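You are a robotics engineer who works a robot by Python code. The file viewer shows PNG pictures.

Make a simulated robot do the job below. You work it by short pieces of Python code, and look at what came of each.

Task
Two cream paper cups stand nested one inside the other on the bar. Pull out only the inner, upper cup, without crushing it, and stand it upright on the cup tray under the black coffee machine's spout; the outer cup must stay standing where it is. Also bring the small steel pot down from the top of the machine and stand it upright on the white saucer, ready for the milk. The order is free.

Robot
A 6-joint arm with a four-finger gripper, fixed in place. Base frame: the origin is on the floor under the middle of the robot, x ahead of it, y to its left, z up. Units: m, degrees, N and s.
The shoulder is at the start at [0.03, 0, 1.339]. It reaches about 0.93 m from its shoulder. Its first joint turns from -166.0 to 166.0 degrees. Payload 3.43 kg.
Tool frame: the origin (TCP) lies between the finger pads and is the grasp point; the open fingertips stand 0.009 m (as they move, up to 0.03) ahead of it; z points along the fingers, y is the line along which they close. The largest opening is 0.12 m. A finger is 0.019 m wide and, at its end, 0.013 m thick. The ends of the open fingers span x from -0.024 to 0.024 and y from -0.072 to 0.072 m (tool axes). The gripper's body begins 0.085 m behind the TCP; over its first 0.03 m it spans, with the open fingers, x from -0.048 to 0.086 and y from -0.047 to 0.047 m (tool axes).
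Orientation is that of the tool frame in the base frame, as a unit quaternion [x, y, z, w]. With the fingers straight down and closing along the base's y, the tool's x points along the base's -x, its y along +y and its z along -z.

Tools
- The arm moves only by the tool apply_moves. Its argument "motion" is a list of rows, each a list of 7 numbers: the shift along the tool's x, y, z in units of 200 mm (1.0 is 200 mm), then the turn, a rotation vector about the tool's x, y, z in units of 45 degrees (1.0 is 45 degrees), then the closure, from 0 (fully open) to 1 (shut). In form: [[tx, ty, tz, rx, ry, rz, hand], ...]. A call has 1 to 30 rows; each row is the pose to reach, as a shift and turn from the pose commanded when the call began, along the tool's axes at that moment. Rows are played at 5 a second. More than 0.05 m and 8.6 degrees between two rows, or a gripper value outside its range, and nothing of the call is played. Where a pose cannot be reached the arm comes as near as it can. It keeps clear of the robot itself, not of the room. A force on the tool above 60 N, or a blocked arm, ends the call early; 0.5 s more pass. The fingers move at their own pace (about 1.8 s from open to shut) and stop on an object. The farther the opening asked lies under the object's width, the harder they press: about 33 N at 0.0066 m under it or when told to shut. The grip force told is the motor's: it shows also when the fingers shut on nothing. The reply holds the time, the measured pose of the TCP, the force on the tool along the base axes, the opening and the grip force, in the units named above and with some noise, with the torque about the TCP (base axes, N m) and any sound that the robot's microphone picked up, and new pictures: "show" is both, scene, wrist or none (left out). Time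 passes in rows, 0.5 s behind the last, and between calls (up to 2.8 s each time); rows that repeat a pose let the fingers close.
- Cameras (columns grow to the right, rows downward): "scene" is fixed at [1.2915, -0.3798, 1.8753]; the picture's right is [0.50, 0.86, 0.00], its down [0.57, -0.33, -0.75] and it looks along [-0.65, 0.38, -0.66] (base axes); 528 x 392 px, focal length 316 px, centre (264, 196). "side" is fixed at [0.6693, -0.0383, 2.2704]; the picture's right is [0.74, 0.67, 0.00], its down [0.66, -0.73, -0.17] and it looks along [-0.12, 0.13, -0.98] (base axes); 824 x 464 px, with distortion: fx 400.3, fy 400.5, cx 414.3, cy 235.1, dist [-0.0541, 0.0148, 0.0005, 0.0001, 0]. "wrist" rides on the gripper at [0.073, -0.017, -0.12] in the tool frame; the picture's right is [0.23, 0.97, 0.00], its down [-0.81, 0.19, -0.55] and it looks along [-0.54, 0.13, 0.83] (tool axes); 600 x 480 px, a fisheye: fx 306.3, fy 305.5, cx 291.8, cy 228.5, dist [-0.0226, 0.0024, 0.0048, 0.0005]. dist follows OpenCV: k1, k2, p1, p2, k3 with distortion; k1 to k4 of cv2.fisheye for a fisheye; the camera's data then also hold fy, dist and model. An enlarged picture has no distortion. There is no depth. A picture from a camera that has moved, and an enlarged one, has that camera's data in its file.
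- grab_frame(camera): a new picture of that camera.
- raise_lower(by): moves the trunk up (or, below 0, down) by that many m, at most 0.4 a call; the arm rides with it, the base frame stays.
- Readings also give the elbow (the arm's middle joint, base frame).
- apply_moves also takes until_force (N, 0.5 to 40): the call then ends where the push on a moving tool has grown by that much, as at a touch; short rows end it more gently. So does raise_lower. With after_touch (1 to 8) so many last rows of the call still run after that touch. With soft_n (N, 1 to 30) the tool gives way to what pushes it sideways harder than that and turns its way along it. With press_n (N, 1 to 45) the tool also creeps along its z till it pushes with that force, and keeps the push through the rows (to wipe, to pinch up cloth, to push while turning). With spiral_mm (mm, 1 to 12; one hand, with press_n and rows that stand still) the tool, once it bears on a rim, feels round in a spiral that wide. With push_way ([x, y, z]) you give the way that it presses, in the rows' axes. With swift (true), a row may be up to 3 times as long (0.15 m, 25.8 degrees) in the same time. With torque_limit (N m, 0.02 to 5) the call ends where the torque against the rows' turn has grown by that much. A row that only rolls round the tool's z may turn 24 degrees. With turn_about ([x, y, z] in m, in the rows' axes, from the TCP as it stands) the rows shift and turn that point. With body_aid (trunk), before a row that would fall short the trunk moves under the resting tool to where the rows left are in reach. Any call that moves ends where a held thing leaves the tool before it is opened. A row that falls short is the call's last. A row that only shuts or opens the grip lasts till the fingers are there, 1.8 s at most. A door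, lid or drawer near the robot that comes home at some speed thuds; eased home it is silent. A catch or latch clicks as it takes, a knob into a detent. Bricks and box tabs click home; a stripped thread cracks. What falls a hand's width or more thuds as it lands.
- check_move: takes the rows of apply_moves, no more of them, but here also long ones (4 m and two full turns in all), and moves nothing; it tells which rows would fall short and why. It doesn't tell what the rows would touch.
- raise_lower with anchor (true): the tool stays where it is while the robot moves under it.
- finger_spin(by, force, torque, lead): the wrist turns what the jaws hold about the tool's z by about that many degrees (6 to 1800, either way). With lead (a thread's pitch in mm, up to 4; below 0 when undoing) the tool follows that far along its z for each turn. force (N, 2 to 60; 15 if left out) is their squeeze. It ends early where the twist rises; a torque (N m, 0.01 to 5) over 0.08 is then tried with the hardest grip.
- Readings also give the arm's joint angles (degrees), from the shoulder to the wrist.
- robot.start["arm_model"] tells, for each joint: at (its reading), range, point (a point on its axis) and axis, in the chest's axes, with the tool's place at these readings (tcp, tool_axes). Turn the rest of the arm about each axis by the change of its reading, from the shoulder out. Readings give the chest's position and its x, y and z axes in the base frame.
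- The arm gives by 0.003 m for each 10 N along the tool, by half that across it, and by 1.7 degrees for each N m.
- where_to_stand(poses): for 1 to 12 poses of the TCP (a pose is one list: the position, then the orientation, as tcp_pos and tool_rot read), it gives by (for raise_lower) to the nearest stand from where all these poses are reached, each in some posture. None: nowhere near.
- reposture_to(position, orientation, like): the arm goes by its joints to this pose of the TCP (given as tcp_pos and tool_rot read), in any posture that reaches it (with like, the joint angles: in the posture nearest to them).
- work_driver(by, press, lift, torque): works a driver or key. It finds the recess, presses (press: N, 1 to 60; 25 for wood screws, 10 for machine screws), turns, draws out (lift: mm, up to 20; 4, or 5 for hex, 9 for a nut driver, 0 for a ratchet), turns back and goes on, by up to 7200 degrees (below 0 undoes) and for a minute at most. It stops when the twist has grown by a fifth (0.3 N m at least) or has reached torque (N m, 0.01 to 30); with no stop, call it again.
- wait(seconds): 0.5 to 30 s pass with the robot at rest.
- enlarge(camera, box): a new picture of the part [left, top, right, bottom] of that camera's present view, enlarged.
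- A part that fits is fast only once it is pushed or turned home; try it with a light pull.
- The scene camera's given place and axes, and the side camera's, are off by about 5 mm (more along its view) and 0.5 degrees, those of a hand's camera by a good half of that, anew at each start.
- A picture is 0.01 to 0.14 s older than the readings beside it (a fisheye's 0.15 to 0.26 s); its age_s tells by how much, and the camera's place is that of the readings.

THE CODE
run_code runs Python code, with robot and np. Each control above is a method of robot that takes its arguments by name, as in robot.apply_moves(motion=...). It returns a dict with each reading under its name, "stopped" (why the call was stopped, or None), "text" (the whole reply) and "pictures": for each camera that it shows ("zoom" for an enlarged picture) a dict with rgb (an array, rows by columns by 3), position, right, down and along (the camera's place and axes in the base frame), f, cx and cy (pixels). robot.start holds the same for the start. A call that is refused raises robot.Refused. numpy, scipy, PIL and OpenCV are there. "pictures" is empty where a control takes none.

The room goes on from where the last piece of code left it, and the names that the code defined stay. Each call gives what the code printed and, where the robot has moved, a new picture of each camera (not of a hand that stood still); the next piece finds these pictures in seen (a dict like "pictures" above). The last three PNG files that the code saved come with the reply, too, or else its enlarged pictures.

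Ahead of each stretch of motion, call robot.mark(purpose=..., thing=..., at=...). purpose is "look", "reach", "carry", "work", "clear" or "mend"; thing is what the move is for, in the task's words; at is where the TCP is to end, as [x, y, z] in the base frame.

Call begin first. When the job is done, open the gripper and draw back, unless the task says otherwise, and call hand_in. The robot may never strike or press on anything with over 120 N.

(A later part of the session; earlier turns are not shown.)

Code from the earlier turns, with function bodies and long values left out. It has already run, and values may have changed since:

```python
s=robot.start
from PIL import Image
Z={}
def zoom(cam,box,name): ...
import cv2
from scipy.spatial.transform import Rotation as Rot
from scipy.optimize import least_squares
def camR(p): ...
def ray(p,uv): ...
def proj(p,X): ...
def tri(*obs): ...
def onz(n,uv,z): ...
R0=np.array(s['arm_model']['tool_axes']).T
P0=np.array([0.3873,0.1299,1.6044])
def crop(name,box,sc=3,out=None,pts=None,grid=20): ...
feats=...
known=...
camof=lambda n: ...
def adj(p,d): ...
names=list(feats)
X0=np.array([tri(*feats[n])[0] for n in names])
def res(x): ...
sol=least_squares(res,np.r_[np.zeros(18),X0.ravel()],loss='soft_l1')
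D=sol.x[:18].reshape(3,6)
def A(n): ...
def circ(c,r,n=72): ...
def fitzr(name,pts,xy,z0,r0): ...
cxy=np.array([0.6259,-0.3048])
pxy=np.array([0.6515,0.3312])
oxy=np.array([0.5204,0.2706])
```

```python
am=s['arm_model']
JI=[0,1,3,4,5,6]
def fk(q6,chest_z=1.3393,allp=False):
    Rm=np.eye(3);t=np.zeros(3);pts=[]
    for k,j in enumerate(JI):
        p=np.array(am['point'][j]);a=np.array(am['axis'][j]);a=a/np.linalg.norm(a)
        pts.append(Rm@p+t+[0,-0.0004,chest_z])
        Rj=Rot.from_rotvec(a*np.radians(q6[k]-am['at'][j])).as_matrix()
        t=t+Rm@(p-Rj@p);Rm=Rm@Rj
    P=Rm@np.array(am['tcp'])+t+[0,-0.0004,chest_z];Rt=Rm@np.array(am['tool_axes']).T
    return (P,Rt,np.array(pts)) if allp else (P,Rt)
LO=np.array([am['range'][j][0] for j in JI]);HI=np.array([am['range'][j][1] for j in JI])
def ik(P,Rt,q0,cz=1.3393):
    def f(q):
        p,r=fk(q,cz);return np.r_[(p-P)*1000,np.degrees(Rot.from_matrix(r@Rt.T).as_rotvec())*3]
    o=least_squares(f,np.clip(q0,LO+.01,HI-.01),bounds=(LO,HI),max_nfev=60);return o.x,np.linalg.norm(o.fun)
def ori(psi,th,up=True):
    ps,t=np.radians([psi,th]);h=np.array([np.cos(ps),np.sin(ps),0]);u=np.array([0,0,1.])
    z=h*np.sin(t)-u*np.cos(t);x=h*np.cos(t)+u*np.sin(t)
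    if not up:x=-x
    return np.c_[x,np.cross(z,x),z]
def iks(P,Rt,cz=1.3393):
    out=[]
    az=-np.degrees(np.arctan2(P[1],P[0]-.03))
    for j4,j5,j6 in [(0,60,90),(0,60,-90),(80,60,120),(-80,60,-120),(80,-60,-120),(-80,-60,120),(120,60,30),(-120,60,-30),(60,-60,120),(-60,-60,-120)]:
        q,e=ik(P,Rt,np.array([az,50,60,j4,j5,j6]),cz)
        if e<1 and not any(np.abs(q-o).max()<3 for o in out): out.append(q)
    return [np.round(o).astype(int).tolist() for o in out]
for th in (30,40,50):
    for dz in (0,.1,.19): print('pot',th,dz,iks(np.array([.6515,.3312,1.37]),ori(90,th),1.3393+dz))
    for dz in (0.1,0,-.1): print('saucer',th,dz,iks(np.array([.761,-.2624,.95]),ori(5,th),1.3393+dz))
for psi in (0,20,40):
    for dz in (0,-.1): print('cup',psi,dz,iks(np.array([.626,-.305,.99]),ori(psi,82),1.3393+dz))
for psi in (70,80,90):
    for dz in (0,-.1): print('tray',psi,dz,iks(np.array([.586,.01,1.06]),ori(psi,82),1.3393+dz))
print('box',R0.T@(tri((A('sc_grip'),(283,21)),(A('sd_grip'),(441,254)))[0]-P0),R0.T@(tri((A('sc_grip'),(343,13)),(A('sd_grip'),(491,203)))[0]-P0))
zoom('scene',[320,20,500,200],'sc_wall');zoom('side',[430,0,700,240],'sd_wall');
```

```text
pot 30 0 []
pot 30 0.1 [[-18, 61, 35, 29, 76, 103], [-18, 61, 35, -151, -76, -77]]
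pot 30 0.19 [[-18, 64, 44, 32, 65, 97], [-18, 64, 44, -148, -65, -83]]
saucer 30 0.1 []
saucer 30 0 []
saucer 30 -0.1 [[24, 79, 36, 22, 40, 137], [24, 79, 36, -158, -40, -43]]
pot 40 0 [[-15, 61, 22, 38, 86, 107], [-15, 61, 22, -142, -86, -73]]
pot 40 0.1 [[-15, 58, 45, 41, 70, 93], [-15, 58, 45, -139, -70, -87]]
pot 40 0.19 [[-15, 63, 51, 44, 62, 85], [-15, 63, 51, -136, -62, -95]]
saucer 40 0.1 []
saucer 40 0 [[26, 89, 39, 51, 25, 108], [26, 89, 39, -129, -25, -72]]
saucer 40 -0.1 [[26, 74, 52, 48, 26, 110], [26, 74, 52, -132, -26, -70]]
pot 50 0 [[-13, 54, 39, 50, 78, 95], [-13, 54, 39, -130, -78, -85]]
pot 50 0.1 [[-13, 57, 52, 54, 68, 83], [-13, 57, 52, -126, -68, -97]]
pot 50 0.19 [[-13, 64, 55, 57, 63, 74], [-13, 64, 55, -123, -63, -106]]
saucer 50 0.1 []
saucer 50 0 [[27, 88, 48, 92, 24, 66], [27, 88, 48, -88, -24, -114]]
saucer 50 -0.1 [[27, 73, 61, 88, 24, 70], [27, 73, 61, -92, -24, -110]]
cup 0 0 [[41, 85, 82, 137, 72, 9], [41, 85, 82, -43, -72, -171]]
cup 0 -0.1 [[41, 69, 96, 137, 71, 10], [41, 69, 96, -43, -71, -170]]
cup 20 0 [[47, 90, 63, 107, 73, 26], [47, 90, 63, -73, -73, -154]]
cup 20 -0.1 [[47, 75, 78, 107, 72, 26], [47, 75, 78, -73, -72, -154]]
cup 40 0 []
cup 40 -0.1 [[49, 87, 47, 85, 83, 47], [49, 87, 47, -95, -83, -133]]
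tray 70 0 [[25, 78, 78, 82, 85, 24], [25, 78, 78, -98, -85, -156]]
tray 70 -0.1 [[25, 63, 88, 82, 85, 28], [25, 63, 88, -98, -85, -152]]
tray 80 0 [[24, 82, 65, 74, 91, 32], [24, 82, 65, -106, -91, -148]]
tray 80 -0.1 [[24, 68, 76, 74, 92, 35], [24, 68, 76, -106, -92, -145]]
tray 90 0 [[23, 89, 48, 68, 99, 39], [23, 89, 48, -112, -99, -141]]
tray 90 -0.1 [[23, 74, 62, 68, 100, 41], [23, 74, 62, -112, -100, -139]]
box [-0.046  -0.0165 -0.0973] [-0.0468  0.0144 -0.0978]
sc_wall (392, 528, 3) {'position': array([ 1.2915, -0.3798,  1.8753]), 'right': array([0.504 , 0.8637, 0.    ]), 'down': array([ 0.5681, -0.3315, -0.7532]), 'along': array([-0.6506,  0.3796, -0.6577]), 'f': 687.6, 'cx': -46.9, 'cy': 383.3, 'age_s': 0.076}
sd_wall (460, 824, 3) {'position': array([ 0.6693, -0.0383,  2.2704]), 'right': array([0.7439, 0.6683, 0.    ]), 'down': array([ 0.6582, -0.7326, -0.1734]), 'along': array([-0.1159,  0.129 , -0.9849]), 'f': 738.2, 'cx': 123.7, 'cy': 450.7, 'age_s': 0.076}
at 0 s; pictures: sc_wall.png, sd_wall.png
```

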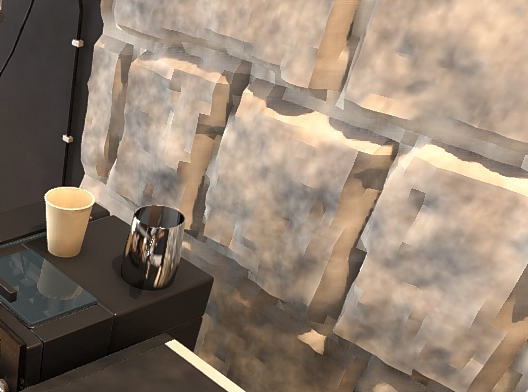

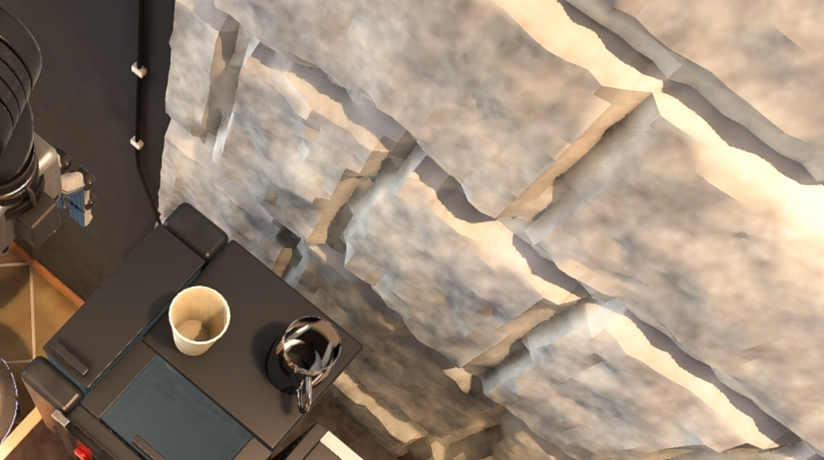

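```python
from scipy.spatial.transform import Slerp
from scipy.interpolate import CubicSpline
print('wall',tri((A('sc_wall'),(243,93)),(A('sd_wall'),(412,150))),tri((A('sc_wall'),(392,150)),(A('sd_wall'),(578,298))))
# hand model (tool frame points) and room model
def grid(x,y,z,n=4): return np.array(np.meshgrid(np.linspace(*x,n),np.linspace(*y,n),np.linspace(*z,n))).reshape(3,-1).T
def handpts(w):
    a=np.linspace(0,2*np.pi,12,endpoint=False)
    wr=np.vstack([np.c_[r*np.cos(a),r*np.sin(a),0*a+z] for z,r in[(-.16,.05),(-.2,.06),(-.25,.075),(-.3,.06)]])
    return np.vstack([grid((-.028,.028),(w/2,w/2+.026),(-.06,0)),grid((-.028,.028),(-w/2-.026,-w/2),(-.06,0)),grid((-.024,.024),(w/2,w/2+.013),(0,.028)),grid((-.024,.024),(-w/2-.013,-w/2),(0,.028)),grid((-.048,.09),(-.047,.047),(-.15,-.085),6),wr])
BOX={'bar':((.25,-1.5,0),(.95,.45,.869)),'machine':((.385,.055,.86),(.71,.43,1.325)),'fridge':((.735,-.025,.86),(.95,.315,1.25)),'fr_handle':((.745,-.085,1.0),(.79,-.02,1.23)),
     'spout':((.547,-.021,1.105),(.625,.06,1.178)),'tray':((.502,-.056,.87),(.67,.06,.976))}
CYL={'outer':(.6259,-.3048,.04,.96),'inner':(.6259,-.3048,.04,.993),'ocup':(.5204,.2706,.04,1.387),'pot':(.6515,.3312,.043,1.398)}
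def clear(poses,w,extra=None,skip=()):
    H=handpts(w) if extra is None else np.vstack([handpts(w),extra]);out={}
    for i,(P,Rt) in enumerate(poses):
        X=P+H@Rt.T
        for n,(lo,hi) in BOX.items():
            d=np.linalg.norm(np.maximum(0,np.maximum(np.array(lo)-X,X-np.array(hi))),axis=1).min()
            if n not in out or d<out[n][0]: out[n]=(round(float(d),3),i)
        for n,(x,y,r,zt) in CYL.items():
            d=np.hypot(np.maximum(0,np.hypot(X[:,0]-x,X[:,1]-y)-r),np.maximum(0,X[:,2]-zt)).min()
            if n not in out or d<out[n][0]: out[n]=(round(float(d),3),i)
    return {k:v for k,v in out.items() if k not in skip and v[0]<.15}
cmd=[P0.copy(),Rot.from_matrix(R0).as_matrix()]
def torows(poses,hands):
    hands=np.broadcast_to(hands,len(poses))
    return [[*map(float,cmd[1].T@(P-cmd[0])/.2),*map(float,np.degrees(Rot.from_matrix(cmd[1].T@Rt).as_rotvec())/45),float(h)] for (P,Rt),h in zip(poses,hands)]
def steps(poses):
    pp=[tuple(cmd)]+list(poses)
    return max(np.linalg.norm(a[0]-b[0]) for a,b in zip(pp,pp[1:])),max(np.degrees(Rot.from_matrix(a[1].T@b[1]).magnitude()) for a,b in zip(pp,pp[1:]))
def go(poses,hands,**kw):
    global last
    last=robot.apply_moves(motion=torows(poses,hands),**kw);print(last['text'])
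    if last['stopped']: cmd[0]=np.array(last['tcp_pos']);cmd[1]=Rot.from_quat(last['tool_rot']).as_matrix()
    else: cmd[0],cmd[1]=poses[-1][0].copy(),poses[-1][1].copy()
    return last
def ease(n,a=.2):
    t=(np.arange(n)+.5)/n;v=np.minimum(1,np.minimum(t,1-t)/a);return np.cumsum(v)/v.sum()
def qnow(r): return np.array(r['joint angles'])[JI]
Rc=ori(22,88);Pc=np.array([.6259,-.3048,.992]);Ppre=Pc-0.105*Rc[:,2]+[0,0,.004]
q0=qnow(s);q1,e=ik(Ppre,Rc,np.array([47,90,63,107,73,26]));print(q1,e)
poses=[fk(q0+(q1-q0)*u) for u in ease(30,.15)];poses[-1]=(Ppre,Rc)
print(steps(poses),clear(poses,.12))
for P,Rt in poses[::3]: print(P,Rt[:,2],np.degrees(Rot.from_matrix(cmd[1].T@Rt).magnitude()).round())
print(robot.check_move(motion=torows(poses,0))['text'])
```

```text
wall (array([0.5923, 0.5242, 1.5228]), array([0.0039, 0.0039])) (array([0.8367, 0.5101, 1.5233]), array([0.0018, 0.0018]))
[58.3809 91.1323 66.2116 98.1279 84.4562 22.4333] 5.730407683281589e-13
(np.float64(0.04325584815491833), np.float64(7.959419940107191)) {'bar': (0.064, 29), 'machine': (0.004, 14), 'fridge': (0.057, 17), 'fr_handle': (0.056, 18), 'spout': (0.036, 17), 'tray': (0.147, 22), 'outer': (0.05, 27), 'inner': (0.024, 26), 'ocup': (0.082, 8)}
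[0.3895 0.1298 1.6023] [-0.0051  0.0053 -1.    ] 0.0
[0.4216 0.1293 1.5632] [-0.1006  0.0869 -0.9911] 8.0
[0.474  0.1151 1.4928] [-0.2323  0.2764 -0.9325] 24.0
[0.5197 0.0857 1.4247] [-0.2818  0.4992 -0.8194] 41.0
[0.5587 0.0415 1.3596] [-0.2244  0.7154 -0.6617] 59.0
[ 0.5892 -0.0179  1.2959] [-0.0574  0.8756 -0.4795] 79.0
[ 0.6072 -0.0922  1.2305] [ 0.1953  0.9339 -0.2994] 99.0
[ 0.6061 -0.1782  1.1599] [ 0.4857  0.8612 -0.1499] 121.0
[ 0.5795 -0.268   1.081 ] [ 0.7526  0.6561 -0.0564] 143.0
[ 0.5385 -0.3329  1.0132] [ 0.9052  0.4237 -0.0338] 161.0
every row is in reach
at 0 s; pictures: scene, wrist, side
```

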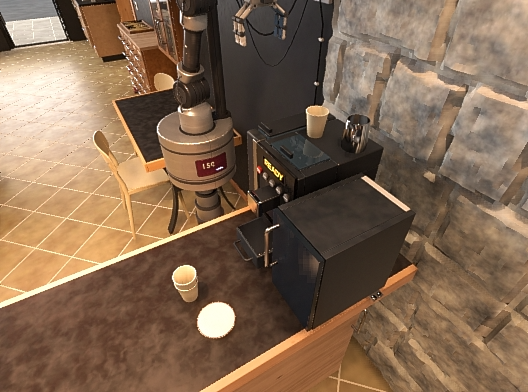

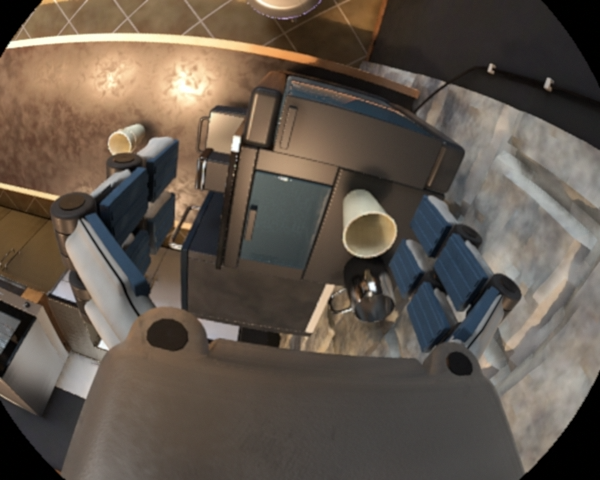

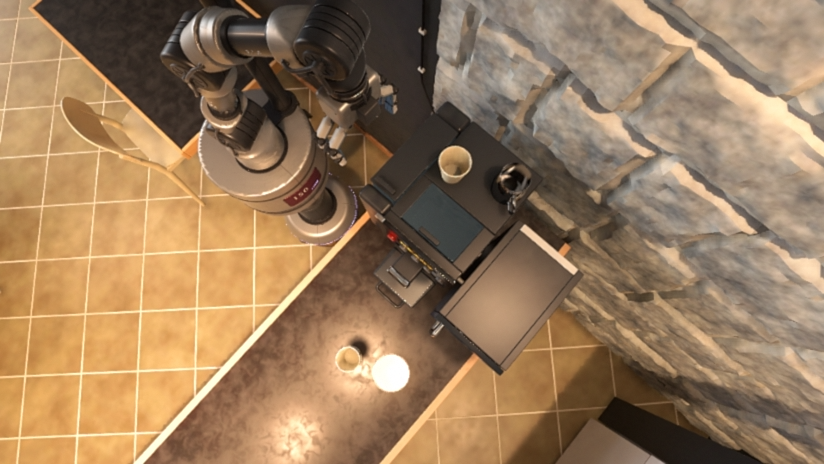

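```python
from math import comb
def bez(C,u):
    C=np.array(C,float);n=len(C)-1;return sum(comb(n,k)*u**k*(1-u)**(n-k)*C[k] for k in range(n+1))
def joints(poses,q,cz=1.3393,every=3):
    Q=[]
    for i,(P,Rt) in enumerate(poses):
        q,e=ik(P,Rt,q,cz);Q.append(q)
        if i%every==0 or e>.5 or i==len(poses)-1: print(i,P.round(3),q.round(),round(e,1),'elbow',fk(q,cz,True)[2][2].round(2),'wrist',fk(q,cz,True)[2][4].round(2))
    print('max joint step',np.abs(np.diff(Q,axis=0)).max(0).round(1))
U=ease(30,.15)
poses=[(bez([P0,(.49,-.10,1.46),Ppre],u),fk(q0+(q1-q0)*u)[1]) for u in U];poses[-1]=(Ppre,Rc)
print(steps(poses),clear(poses,.12));joints(poses,q0)
print(robot.check_move(motion=torows(poses,0))['text'])
```

```text
(np.float64(0.03895104552885344), np.float64(7.959419940107191)) {'bar': (0.064, 29), 'machine': (0.12, 13), 'outer': (0.058, 27), 'inner': (0.043, 26)}
0 [0.388 0.128 1.603] [-19.  10.  55.   0. 115.  20.] 0.1 elbow [0.12 0.03 1.68] wrist [0.39 0.13 1.85]
2 [0.395 0.112 1.593] [-15.  11.  56.   4. 115.  18.] 0.8 elbow [0.13 0.03 1.68] wrist [0.41 0.1  1.84]
3 [0.401 0.098 1.583] [-11.  12.  57.   7. 115.  17.] 1.4 elbow [0.14 0.02 1.68] wrist [0.42 0.08 1.83]
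4 [0.409 0.08  1.569] [ -6.  13.  59.  10. 115.  15.] 1.9 elbow [0.15 0.01 1.67] wrist [0.44 0.04 1.81]
5 [0.416 0.062 1.555] [ -1.  15.  60.  14. 115.  14.] 2.2 elbow [0.16 0.   1.67] wrist [0.46 0.01 1.79]
6 [0.423 0.043 1.539] [  3.  17.  62.  17. 115.  13.] 2.1 elbow [ 0.17 -0.01  1.67] wrist [ 0.48 -0.03  1.77]
7 [0.43  0.025 1.523] [  7.  19.  63.  20. 115.  12.] 1.6 elbow [ 0.18 -0.02  1.66] wrist [ 0.49 -0.06  1.75]
8 [0.437 0.007 1.506] [ 12.  21.  64.  23. 115.  12.] 0.8 elbow [ 0.19 -0.03  1.66] wrist [ 0.5  -0.1   1.72]
9 [ 0.444 -0.011  1.487] [ 16.  24.  65.  27. 115.  12.] 0.0 elbow [ 0.2  -0.05  1.65] wrist [ 0.51 -0.14  1.69]
12 [ 0.463 -0.067  1.426] [ 27.  32.  70.  36. 112.  12.] 0.0 elbow [ 0.23 -0.1   1.62] wrist [ 0.52 -0.24  1.59]
15 [ 0.479 -0.122  1.357] [ 36.  42.  73.  45. 108.  13.] 0.0 elbow [ 0.24 -0.16  1.58] wrist [ 0.49 -0.34  1.48]
18 [ 0.495 -0.178  1.279] [ 45.  53.  75.  55. 103.  14.] 0.0 elbow [ 0.25 -0.21  1.52] wrist [ 0.45 -0.41  1.35]
21 [ 0.508 -0.234  1.192] [51. 65. 75. 67. 97. 16.] 0.0 elbow [ 0.24 -0.26  1.46] wrist [ 0.39 -0.45  1.23]
24 [ 0.519 -0.291  1.096] [56. 78. 73. 82. 91. 18.] 0.0 elbow [ 0.23 -0.29  1.38] wrist [ 0.33 -0.45  1.11]
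27 [ 0.527 -0.336  1.016] [58. 89. 68. 95. 86. 22.] 0.0 elbow [ 0.22 -0.3   1.31] wrist [ 0.3  -0.44  1.02]
29 [ 0.529 -0.344  1.   ] [58. 91. 66. 98. 84. 22.] 0.0 elbow [ 0.21 -0.3   1.3 ] wrist [ 0.3  -0.44  1.01]
max joint step [4.9 4.6 1.8 5.5 2.1 1.5]
every row is in reach
at 0 s; pictures: scene, wrist, side
```

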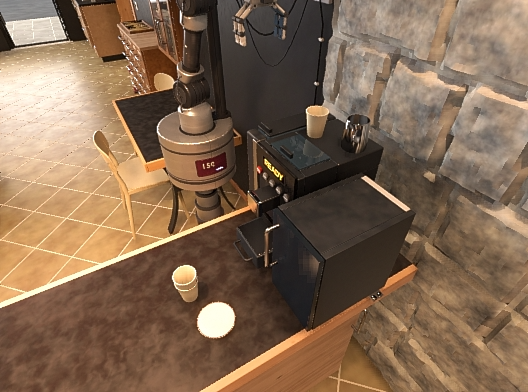

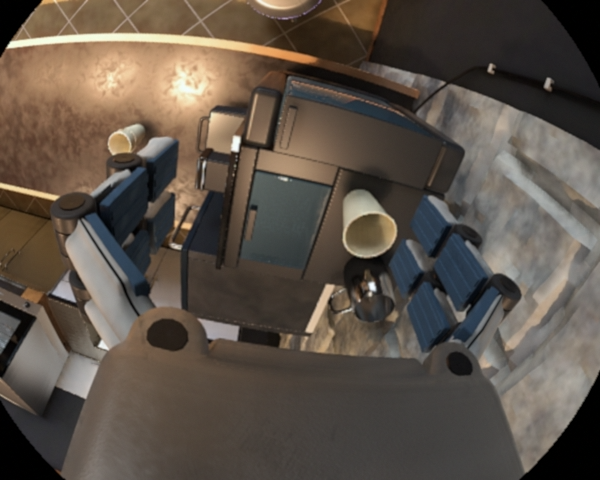

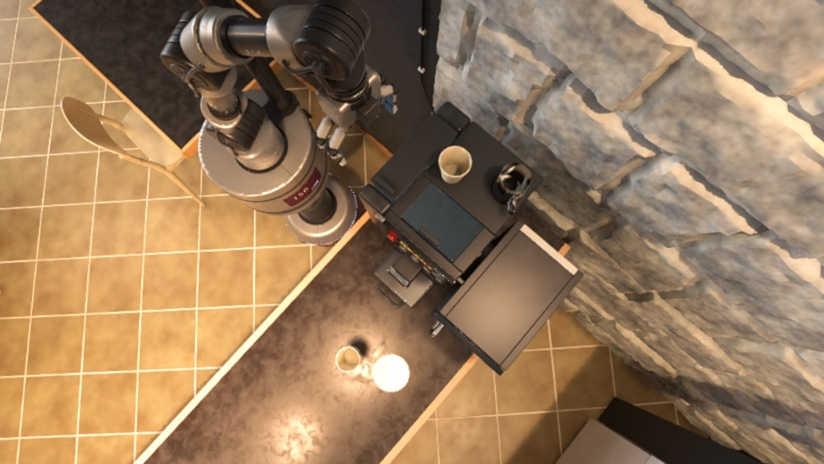

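```python
def wristpath(C,qa,qb,U,cz=1.3393):
    out=[];q=qa.copy()
    for u in U:
        P=bez(C,u) if not callable(C) else C(u);w=qa[3:]+(qb[3:]-qa[3:])*u
        o=least_squares(lambda a:(fk(np.r_[a,w],cz)[0]-P)*1000,q[:3]);q=np.r_[o.x,w]
        out.append((P,Rot.from_matrix(fk(q,cz)[1]).as_matrix()))
    return out
poses=wristpath([P0,(.49,-.10,1.46),Ppre],q0,q1,U);poses[-1]=(Ppre,Rc)
st=steps(poses);cl=clear(poses,.12);print(st,cl)
assert st[0]<.05 and st[1]<8.6 and min(v[0] for v in cl.values())>.035
robot.mark(purpose='reach',thing='inner paper cup',at=[float(v) for v in Pc])
go(poses,0.2*U)
```

```text
(np.float64(0.03895104552885344), np.float64(7.91103627314143)) {'bar': (0.064, 29), 'machine': (0.129, 12), 'outer': (0.058, 27), 'inner': (0.043, 26)}
t: 6.5
tcp_pos: [0.5297, -0.3443, 1.0]
tool_rot: [0.705, 0.139, 0.682, -0.135]
force: [0.3, -0.6, -0.2]
torque: [-0.02, 0.02, 0.05]
width: 0.0974
gripper_force: 0.1
joint angles: [58.4, 91.4, 0.0, 65.6, 97.9, 84.5, 22.9]
elbow: [0.2166, -0.3014, 1.2966]
joints allow a turn about the tool's z of: [150.0, -190.0]
trunk travel left (down, up): [-0.25, 0.19]
chest position: [-0.0, -0.0004, 1.3393]
chest axes: [[1.0, 0.0, 0.0], [0.0, 1.0, 0.0], [0.0, 0.0, 1.0]]
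at 6 s; pictures: scene, wrist, side
```

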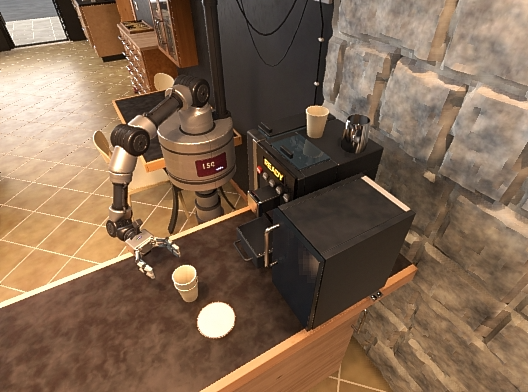

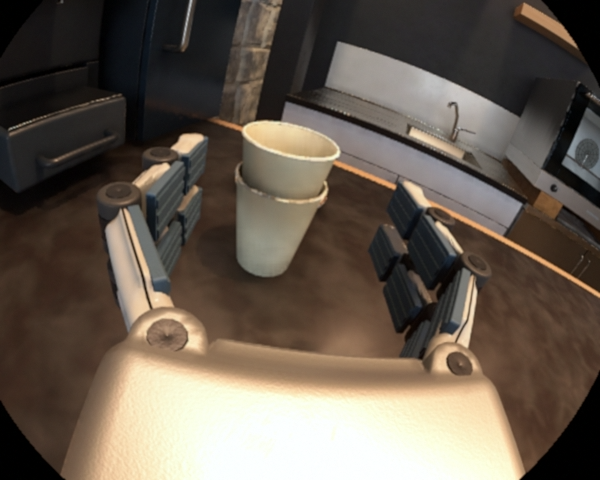

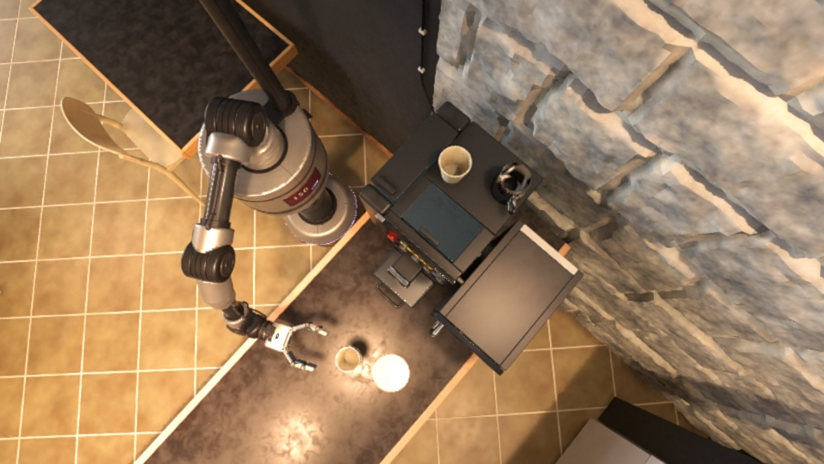

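```python
zoom('wrist',[210,110,370,285],'wr_c1');zoom('side',[270,310,380,390],'sd_c1');zoom('scene',[120,225,220,310],'sc_c1')
r=robot.grab_frame(camera='wrist');print(r['text']);Z['wr_f1']=r['pictures']['wrist']
pts=np.vstack([circ([*cxy,.991],.039),circ([*cxy,.9595],.039),circ([*cxy,.869],.026)])
crop('wr_c1',(0,0,600,600),2,'wr_c1.png',proj(A('wr_c1'),pts),50);
```

```text
wr_c1 (600, 600, 3) {'position': array([ 0.4136, -0.3737,  1.0771]), 'right': array([ 0.3751, -0.8986,  0.2278]), 'down': array([-0.4659, -0.3952, -0.7917]), 'along': array([ 0.8014,  0.1908, -0.5669]), 'f': 977.4, 'cx': 306.4, 'cy': 412.1, 'age_s': 0.218}
sd_c1 (460, 824, 3) {'position': array([ 0.6693, -0.0383,  2.2704]), 'right': array([0.7439, 0.6683, 0.    ]), 'down': array([ 0.6582, -0.7326, -0.1734]), 'along': array([-0.1159,  0.129 , -0.9849]), 'f': 2245.2, 'cx': 918.7, 'cy': -420.6, 'age_s': 0.106}
sc_c1 (392, 528, 3) {'position': array([ 1.2915, -0.3798,  1.8753]), 'right': array([0.504 , 0.8637, 0.    ]), 'down': array([ 0.5681, -0.3315, -0.7532]), 'along': array([-0.6506,  0.3796, -0.6577]), 'f': 1456.1, 'cx': 697.5, 'cy': -133.7, 'age_s': 0.106}
taken
at 6 s; pictures: sd_c1.png, sc_c1.png, wr_c1.png
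```

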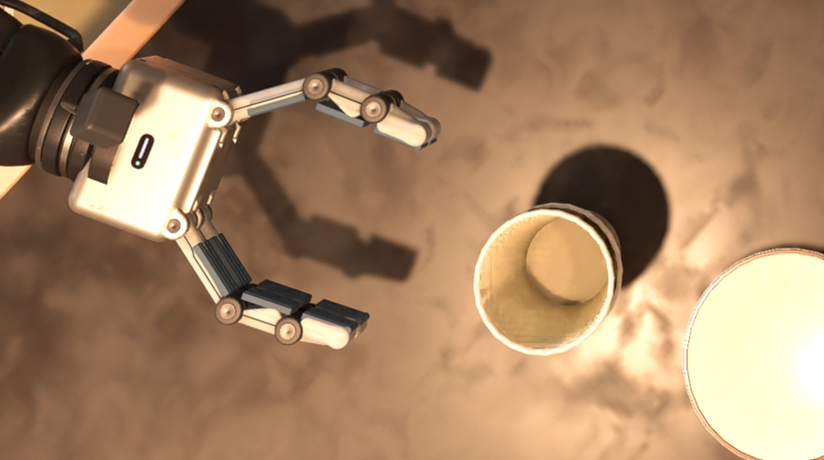

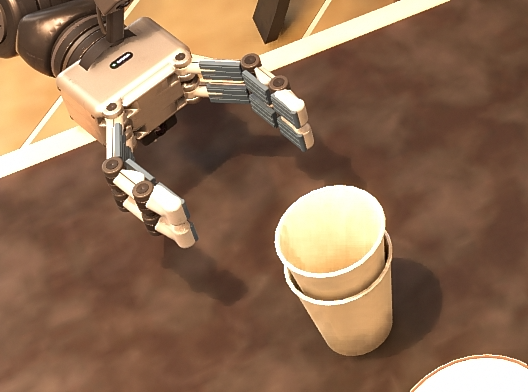

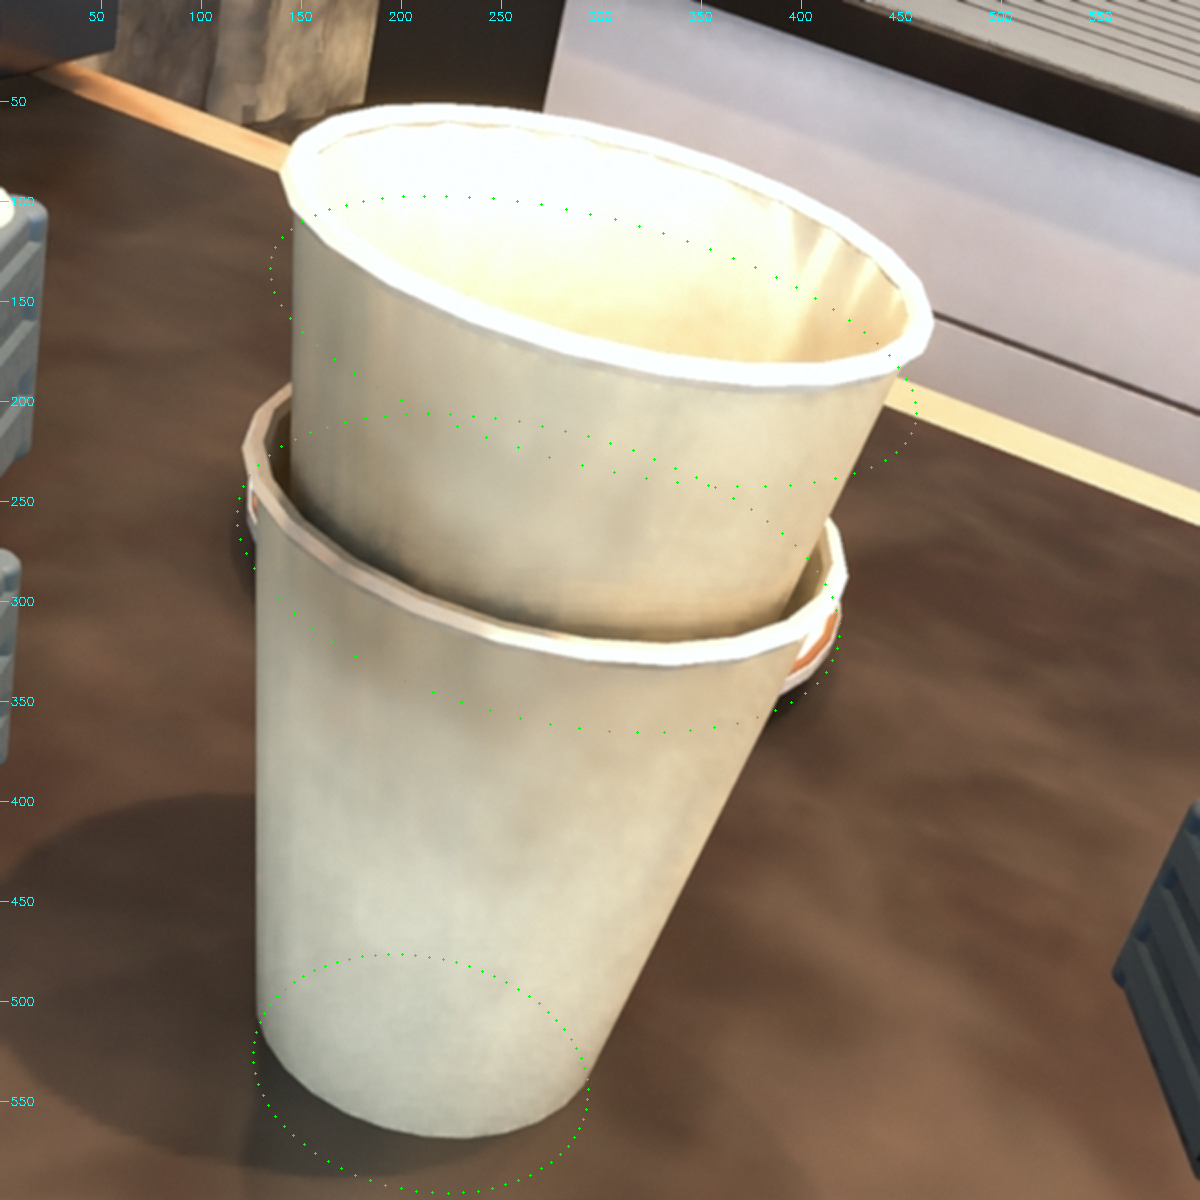

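```python
zoom('wrist',[0,30,150,200],'wr_t1');zoom('wrist',[140,120,230,260],'wr_fl1');zoom('wrist',[355,165,455,295],'wr_fr1')
P1=np.array(last['tcp_pos']);
# precise tool axes from the camera axes
Mc=camR(Z['wrist0'])@R0; R1=Rot.from_matrix(camR(Z['wr_c1']).T@Mc).as_matrix(); print(R1,Rc)
```

```text
wr_t1 (600, 600, 3) {'position': array([ 0.4136, -0.3737,  1.0771]), 'right': array([ 0.3751, -0.8986,  0.2278]), 'down': array([-0.4659, -0.3952, -0.7917]), 'along': array([ 0.8014,  0.1908, -0.5669]), 'f': 293.7, 'cx': 629.6, 'cy': 629.6, 'age_s': 0.218}
wr_fl1 (600, 600, 3) {'position': array([ 0.4136, -0.3737,  1.0771]), 'right': array([ 0.3751, -0.8986,  0.2278]), 'down': array([-0.4659, -0.3952, -0.7917]), 'along': array([ 0.8014,  0.1908, -0.5669]), 'f': 1143.9, 'cx': 745.4, 'cy': 470.0, 'age_s': 0.218}
wr_fr1 (600, 600, 3) {'position': array([ 0.4136, -0.3737,  1.0771]), 'right': array([ 0.3751, -0.8986,  0.2278]), 'down': array([-0.4659, -0.3952, -0.7917]), 'along': array([ 0.8014,  0.1908, -0.5669]), 'f': 1241.2, 'cx': -206.2, 'cy': 292.6, 'age_s': 0.218}
[[ 0.0326  0.3777  0.9254]
 [ 0.0117 -0.9259  0.3775]
 [ 0.9994 -0.0015 -0.0346]] [[ 0.0324  0.3746  0.9266]
 [ 0.0131 -0.9272  0.3744]
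 [ 0.9994  0.     -0.0349]]
at 6 s; pictures: wr_t1.png, wr_fl1.png, wr_fr1.png
```

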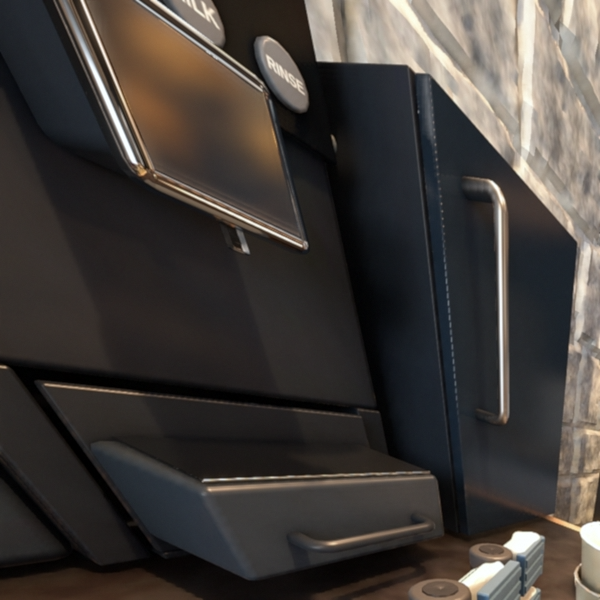

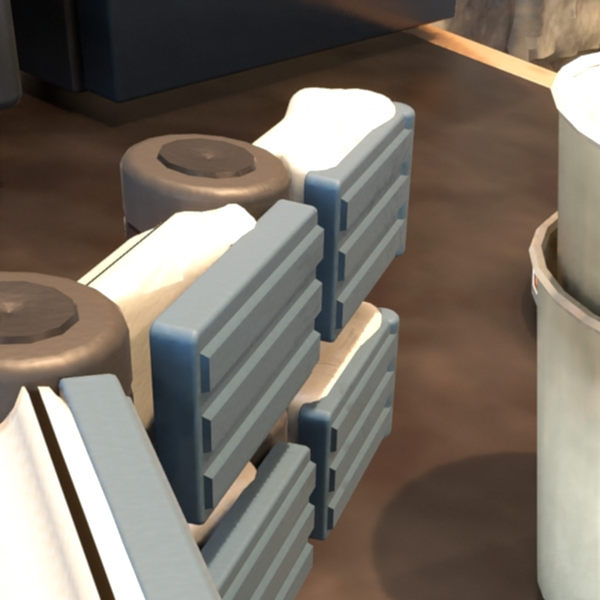

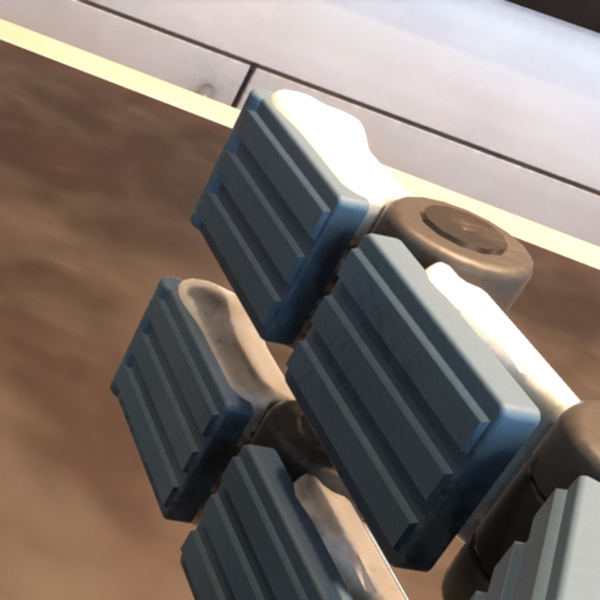

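```python
tp=np.array([(x,y,.0205) for x in(.024,.005,-.005,-.024) for y in(-.0487,.0487)])
W=P1+tp@R1.T
crop('sc_c1',(150,70,330,260),5,'a.png',proj(A('sc_c1'),W));crop('sd_c1',(300,100,460,360),4,'b.png',proj(A('sd_c1'),W))
for n in ['sc_c1','sd_c1','wr_fl1','wr_fr1']: print(n,np.c_[tp,proj(A(n),W)])
```

```text
sc_c1 [[  0.024   -0.0487   0.0205 298.1099 105.8472]
 [  0.024    0.0487   0.0205 191.4142 191.3946]
 [  0.005   -0.0487   0.0205 302.2343 121.5942]
 [  0.005    0.0487   0.0205 197.0785 206.9597]
 [ -0.005   -0.0487   0.0205 304.3667 129.7356]
 [ -0.005    0.0487   0.0205 200.0042 214.999 ]
 [ -0.024   -0.0487   0.0205 308.3475 144.9339]
 [ -0.024    0.0487   0.0205 205.4605 229.9924]]
sd_c1 [[  0.024   -0.0487   0.0205 423.8275 149.5096]
 [  0.024    0.0487   0.0205 356.5705 325.2937]
 [  0.005   -0.0487   0.0205 430.3015 146.4049]
 [  0.005    0.0487   0.0205 364.1571 319.4577]
 [ -0.005   -0.0487   0.0205 433.6308 144.8082]
 [ -0.005    0.0487   0.0205 368.0575 316.4573]
 [ -0.024   -0.0487   0.0205 439.8139 141.843 ]
 [ -0.024    0.0487   0.0205 375.299  310.8868]]
wr_fl1 [[   0.024    -0.0487    0.0205  404.066    96.5916]
 [   0.024     0.0487    0.0205 1141.7705  265.8529]
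 [   0.005    -0.0487    0.0205  394.2166  238.9295]
 [   0.005     0.0487    0.0205 1086.2323  386.6213]
 [  -0.005    -0.0487    0.0205  389.5535  306.3177]
 [  -0.005     0.0487    0.0205 1059.7205  444.2717]
 [  -0.024    -0.0487    0.0205  381.5288  422.2862]
 [  -0.024     0.0487    0.0205 1013.7641  544.2046]]
wr_fr1 [[   0.024    -0.0487    0.0205 -576.5679 -112.5704]
 [   0.024     0.0487    0.0205  223.8857   71.0882]
 [   0.005    -0.0487    0.0205 -587.2551   41.8746]
 [   0.005     0.0487    0.0205  163.6235  202.1292]
 [  -0.005    -0.0487    0.0205 -592.3148  114.9949]
 [  -0.005     0.0487    0.0205  134.8565  264.6833]
 [  -0.024    -0.0487    0.0205 -601.0221  240.8277]
 [  -0.024     0.0487    0.0205   84.9911  373.1164]]
at 6 s; pictures: a.png, b.png
```

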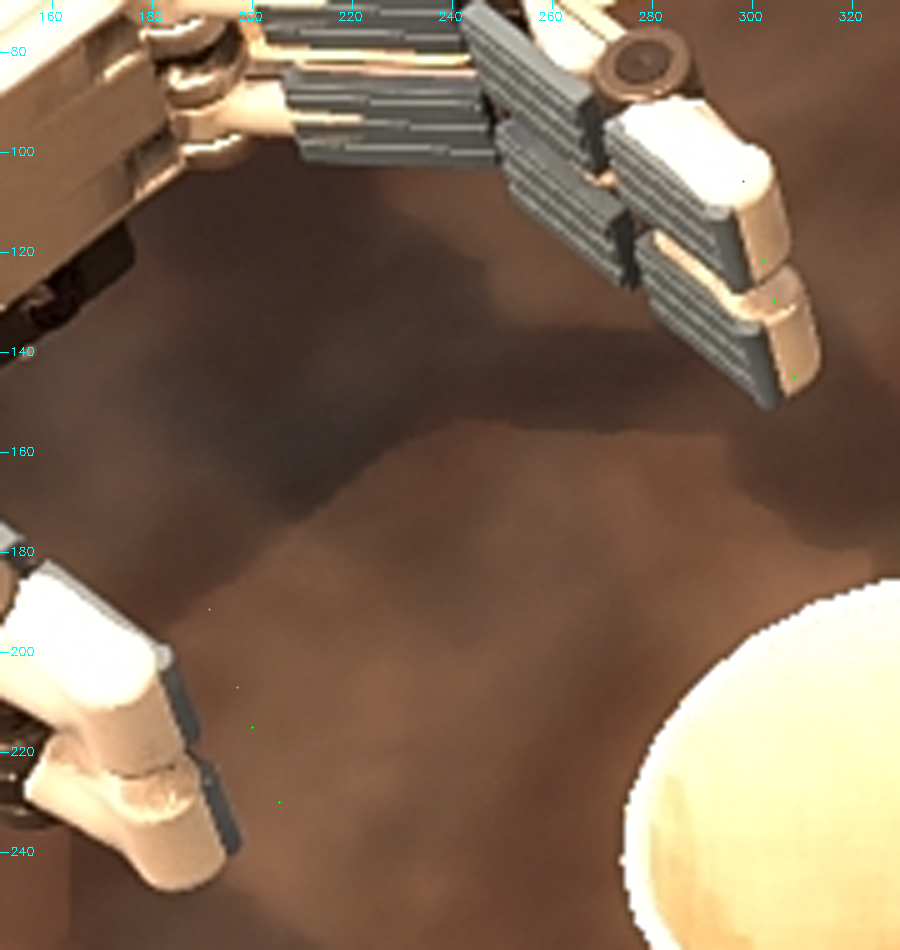

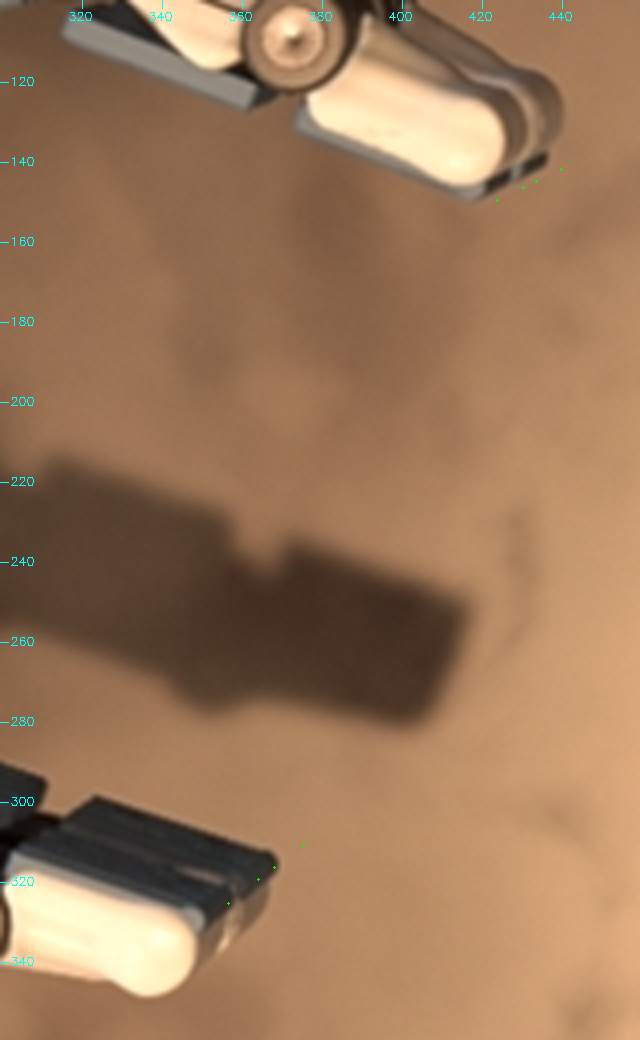

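```python
del feats['inner']
feats['trayFL'].append(('wr_t1',(203,481)));feats['trayFR'].append(('wr_t1',(430,473)))
feats['frFR'].append(('wr_t1',(577,243)))
names=list(feats);X0=np.array([tri(*feats[n])[0] for n in names])
tips=[('sc_c1',.024,-1,(292.5,113)),('sc_c1',-.024,-1,(303,151.5)),('sc_c1',.024,1,(184,200)),('sc_c1',-.024,1,(198,238)),
('sd_c1',.024,-1,(419,150)),('sd_c1',.024,1,(351,326.5)),('sd_c1',-.024,1,(369,313)),
('wr_fl1',.024,-1,(415,106)),('wr_fl1',.005,-1,(406,250)),('wr_fl1',-.005,-1,(400,311)),('wr_fl1',-.024,-1,(391,432)),
('wr_fr1',.024,1,(252,88)),('wr_fr1',.005,1,(190,220)),('wr_fr1',-.005,1,(162,277)),('wr_fr1',-.024,1,(109,388))]
sil={0:[('wr_c1',u) for u in[(140.5,88),(220,51.5),(466.5,160),(390,193),(250,168.5),(350,74.5)]]+[('sc_cups2',u) for u in[(182,148),(272,67.5),(338,120),(250,198)]]+[('sd_cups',u) for u in[(174,197),(336,190),(258,110),(250,277)]]+[('wr_cups',u) for u in[(189,322),(240,271),(353,375)]],
1:[('wr_c1',u) for u in[(120.5,225),(423.5,288),(330,332.5),(210,309.5)]]+[('sc_cups2',u) for u in[(194,188),(258,236.5),(348,160)]],
2:[('wr_c1',u) for u in[(128.5,508),(230,568.5),(292,541),(165,552)]]+[('sc_cups2',u) for u in[(293,307.5),(348,262),(262,298),(330,293)]]}
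def torusd(p,uv,c,r):
    o,d=ray(p,uv);C=circ(c,r,1440)-o;return np.linalg.norm(C-np.outer(C@d,d),axis=1).min()
def res2(x):
    D=x[:18].reshape(3,6);e=x[18:28];X=x[28:].reshape(-1,3);r=[]
    cam={};
    def C(c):
        if c not in cam: cam[c]=adj(Z[c],D[camof(c)])
        return cam[c]
    for n,Xi in zip(names,X):
        for c,uv in feats[n]: r+=list((proj(C(c),Xi)[0]-uv)/(3 if (n in('pot','ocup') and c[:2]=='wr') or c=='wr_t1' else 1.5)/(3 if n=='frFR' else 1))
    for t,c,uv in known: r+=list((proj(C(c),P0+R0@(np.array(t)+[0,e[1]-.0487-.0003,0]))[0]-uv)/(5 if c[:2]=='wr' else 2))
    for c,tx,sg,uv in tips: r+=list((proj(C(c),P1+R1@[tx,sg*e[1],e[0]])[0]-uv)/(3 if c[:2]=='wr' else 1))
    for k,(z,rr,b) in enumerate([(e[4],e[7],.0013),(e[5],e[7],.0013),(e[6],e[8],0)]):
        for c,uv in sil[k]:
            o,d=ray(C(c),uv);Xp=onz(C(c),uv,z);v=Xp[:2]-e[2:4];dr=np.linalg.norm(v)-rr;n=np.r_[v/np.linalg.norm(v),0]
            tg=np.cross([0,0,1],n);m=np.cross(tg,d);m/=np.linalg.norm(m)
            r.append((dr*abs(m@n)-b)/(.0003 if c=='wr_c1' else .0007))
    r.append(e[9])
    for i in range(3):
        k=0.55 if i==2 else 1
        r+=list(D[i,:3]/(np.array([.005,.005,.009])*k))+list(D[i,3:]/(np.radians(.5)*k))
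    g=lambda n:X[names.index(n)]
    for a,b in [('lidFL','lidBL'),('lidFL','lidFR'),('lidFR','lidBR'),('trayFL','trayFR'),('spTL','spTR')]: r.append((g(a)[2]-g(b)[2])/.001)
    return np.array(r)
sol=least_squares(res2,np.r_[np.zeros(18),[.018,.05,.626,-.305,1.0,.97,.88,.0375,.026,0],X0.ravel()],loss='soft_l1',x_scale=.002,max_nfev=40)
D=sol.x[:18].reshape(3,6);E=sol.x[18:28];print(D[:,:3],np.degrees(D[:,3:]),np.abs(sol.fun).max(),np.sqrt((sol.fun**2).mean()));print('E',E)
F=dict(zip(names,sol.x[28:].reshape(-1,3)))
for n in F: print(n,F[n])
def wallr(p,uv,c):
    o,d=ray(p,uv);t=((c-o[:2])@d[:2])/(d[:2]@d[:2]);X=o+t*d;return round(X[2],4),round(np.linalg.norm(X[:2]-c),4)
print([wallr(A('wr_c1'),uv,E[2:4]) for uv in[(146,112),(145.2,190),(447,188),(413,258),(128,270),(128,480),(389,348),(310,502)]])
pts=np.vstack([circ([*E[2:4],E[4]],E[7]),circ([*E[2:4],E[5]],E[7]),circ([*E[2:4],E[6]],E[8]),])
crop('wr_c1',(100,30,500,360),3,'a.png',np.vstack([proj(A('wr_c1'),pts),[(146,112),(145.2,190),(447,188),(413,258),(128,270),(389,348)]]),50);
```

```text
[[-0.0039 -0.0018  0.0132]
 [ 0.0013  0.0014 -0.0039]
 [-0.0031  0.0017 -0.0015]] [[ 0.062  -0.3121  0.2307]
 [ 0.038  -0.2669  0.2058]
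 [-0.0034  0.1084  0.0161]] 3.247806994903158 0.7310998191247433
E [ 0.0156  0.0489  0.6237 -0.3021  1.0021  0.9681  0.8798  0.0371  0.0259 -0.    ]
saucer [ 0.7566 -0.2608  0.8881]
pot [0.6495 0.3278 1.3985]
ocup [0.5194 0.2679 1.3875]
trayFL [ 0.5044 -0.0522  0.9822]
trayFR [ 0.6618 -0.0525  0.9822]
spTL [ 0.5494 -0.0131  1.1813]
spTR [ 0.6173 -0.0138  1.1816]
lidFL [0.5001 0.0973 1.307 ]
lidBL [0.4985 0.2142 1.3068]
lidBR [0.6688 0.2152 1.3068]
lidFR [0.6695 0.0971 1.3071]
seam [0.7016 0.2193 1.2988]
hbarL [0.5555 0.105  1.325 ]
hbarR [0.6135 0.1053 1.3252]
chrome [0.4614 0.0614 1.3095]
topBR [0.7016 0.4138 1.2976]
frBR [0.9392 0.3068 1.2502]
frFR [ 0.941  -0.0242  1.2482]
[(np.float64(0.9955), np.float64(0.0362)), (np.float64(0.9766), np.float64(0.0338)), (np.float64(0.9958), np.float64(0.0361)), (np.float64(0.9763), np.float64(0.0336)), (np.float64(0.9545), np.float64(0.0351)), (np.float64(0.8847), np.float64(0.0265)), (np.float64(0.9504), np.float64(0.035)), (np.float64(0.8924), np.float64(0.0274))]
at 6 s; pictures: a.png
```

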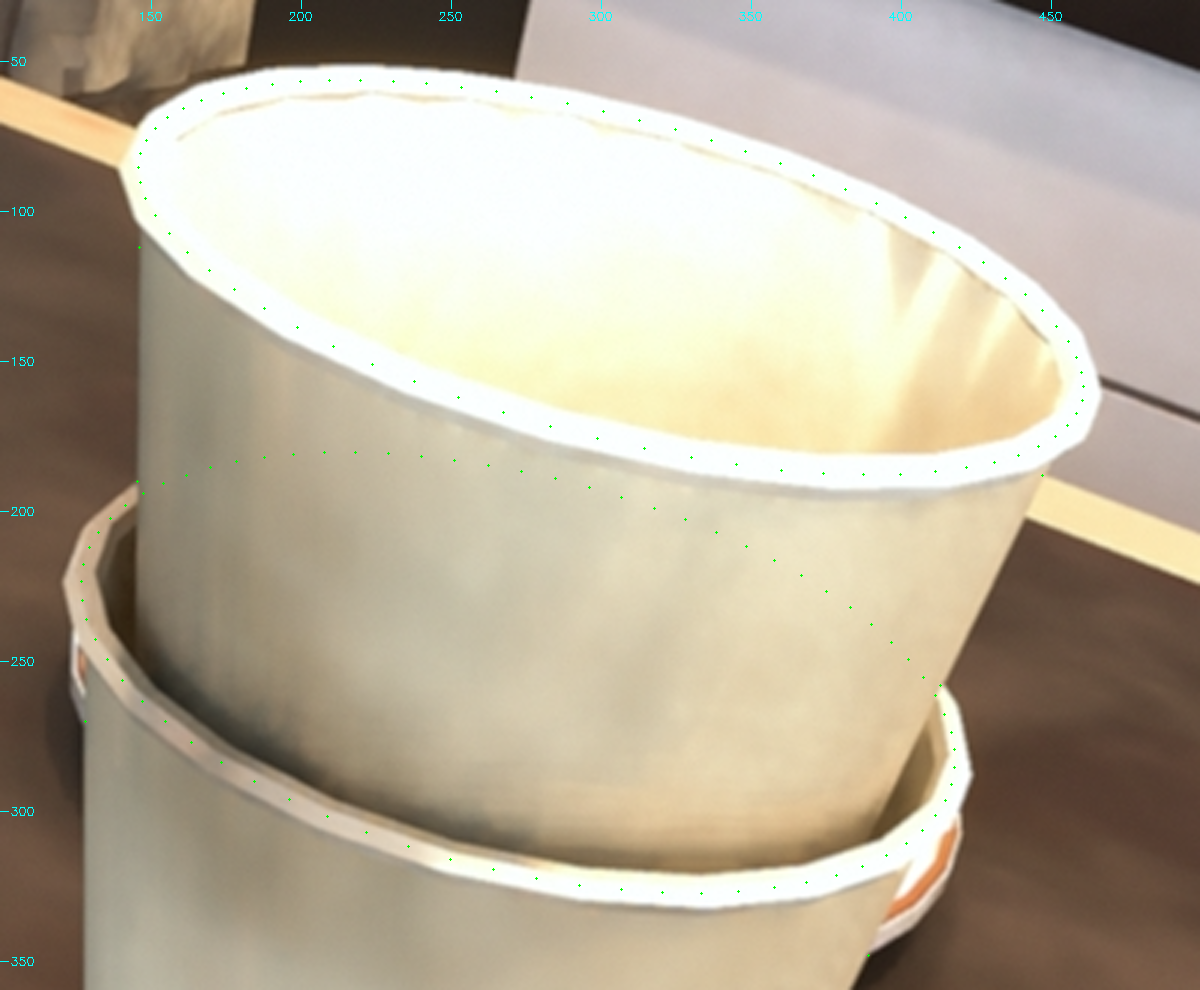

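```python
cxy=E[2:4].copy()
Pg=np.r_[cxy,1.002]-0.007*Rc[:,2]
def line(Pa,Pb,Ra,Rb,n,a=.3):
    sl=Slerp([0,1],Rot.from_matrix([Ra,Rb]));return [(Pa+(Pb-Pa)*u,sl(min(u,1)).as_matrix()) for u in ease(n,a)]
poses=line(cmd[0],Pg,cmd[1],Rc,9)
robot.mark(purpose='reach',thing='inner paper cup',at=[float(v) for v in Pg])
go(poses,[.2]*7+[.31]*2)
zoom('wrist',[170,110,440,340],'wr_c2');zoom('side',[305,325,385,390],'sd_c2');zoom('scene',[145,245,225,312],'sc_c2');
```

```text
t: 8.6
tcp_pos: [0.6182, -0.3037, 1.0035]
tool_rot: [0.706, 0.135, 0.683, -0.131]
force: [0.1, -0.5, 0.3]
torque: [0.03, 0.01, 0.01]
width: 0.0826
gripper_force: 0.0
joint angles: [47.9, 92.9, 0.0, 59.9, 107.3, 79.1, 25.9]
elbow: [0.2658, -0.2615, 1.285]
joints allow a turn about the tool's z of: [140.0, -190.0]
trunk travel left (down, up): [-0.25, 0.19]
chest position: [-0.0, -0.0003, 1.3393]
chest axes: [[1.0, 0.0, 0.0], [0.0, 1.0, -0.0001], [0.0, 0.0001, 1.0]]
wr_c2 (600, 600, 3) {'position': array([ 0.5026, -0.3324,  1.0787]), 'right': array([ 0.3694, -0.9003,  0.2301]), 'down': array([-0.4673, -0.3941, -0.7915]), 'along': array([ 0.8032,  0.1848, -0.5663]), 'f': 593.4, 'cx': 265.8, 'cy': 308.6, 'age_s': 0.222}
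sd_c2 (460, 824, 3) {'position': array([ 0.6693, -0.0383,  2.2704]), 'right': array([0.7439, 0.6683, 0.    ]), 'down': array([ 0.6582, -0.7326, -0.1734]), 'along': array([-0.1159,  0.129 , -0.9849]), 'f': 2768.5, 'cx': 895.8, 'cy': -622.9, 'age_s': 0.076}
sc_c2 (392, 528, 3) {'position': array([ 1.2915, -0.3798,  1.8753]), 'right': array([0.504 , 0.8637, 0.    ]), 'down': array([ 0.5681, -0.3315, -0.7532]), 'along': array([-0.6506,  0.3796, -0.6577]), 'f': 1847.3, 'cx': 726.2, 'cy': -286.7, 'age_s': 0.076}
at 9 s; pictures: scene, wrist, side, wr_c2.png, sd_c2.png, sc_c2.png
```

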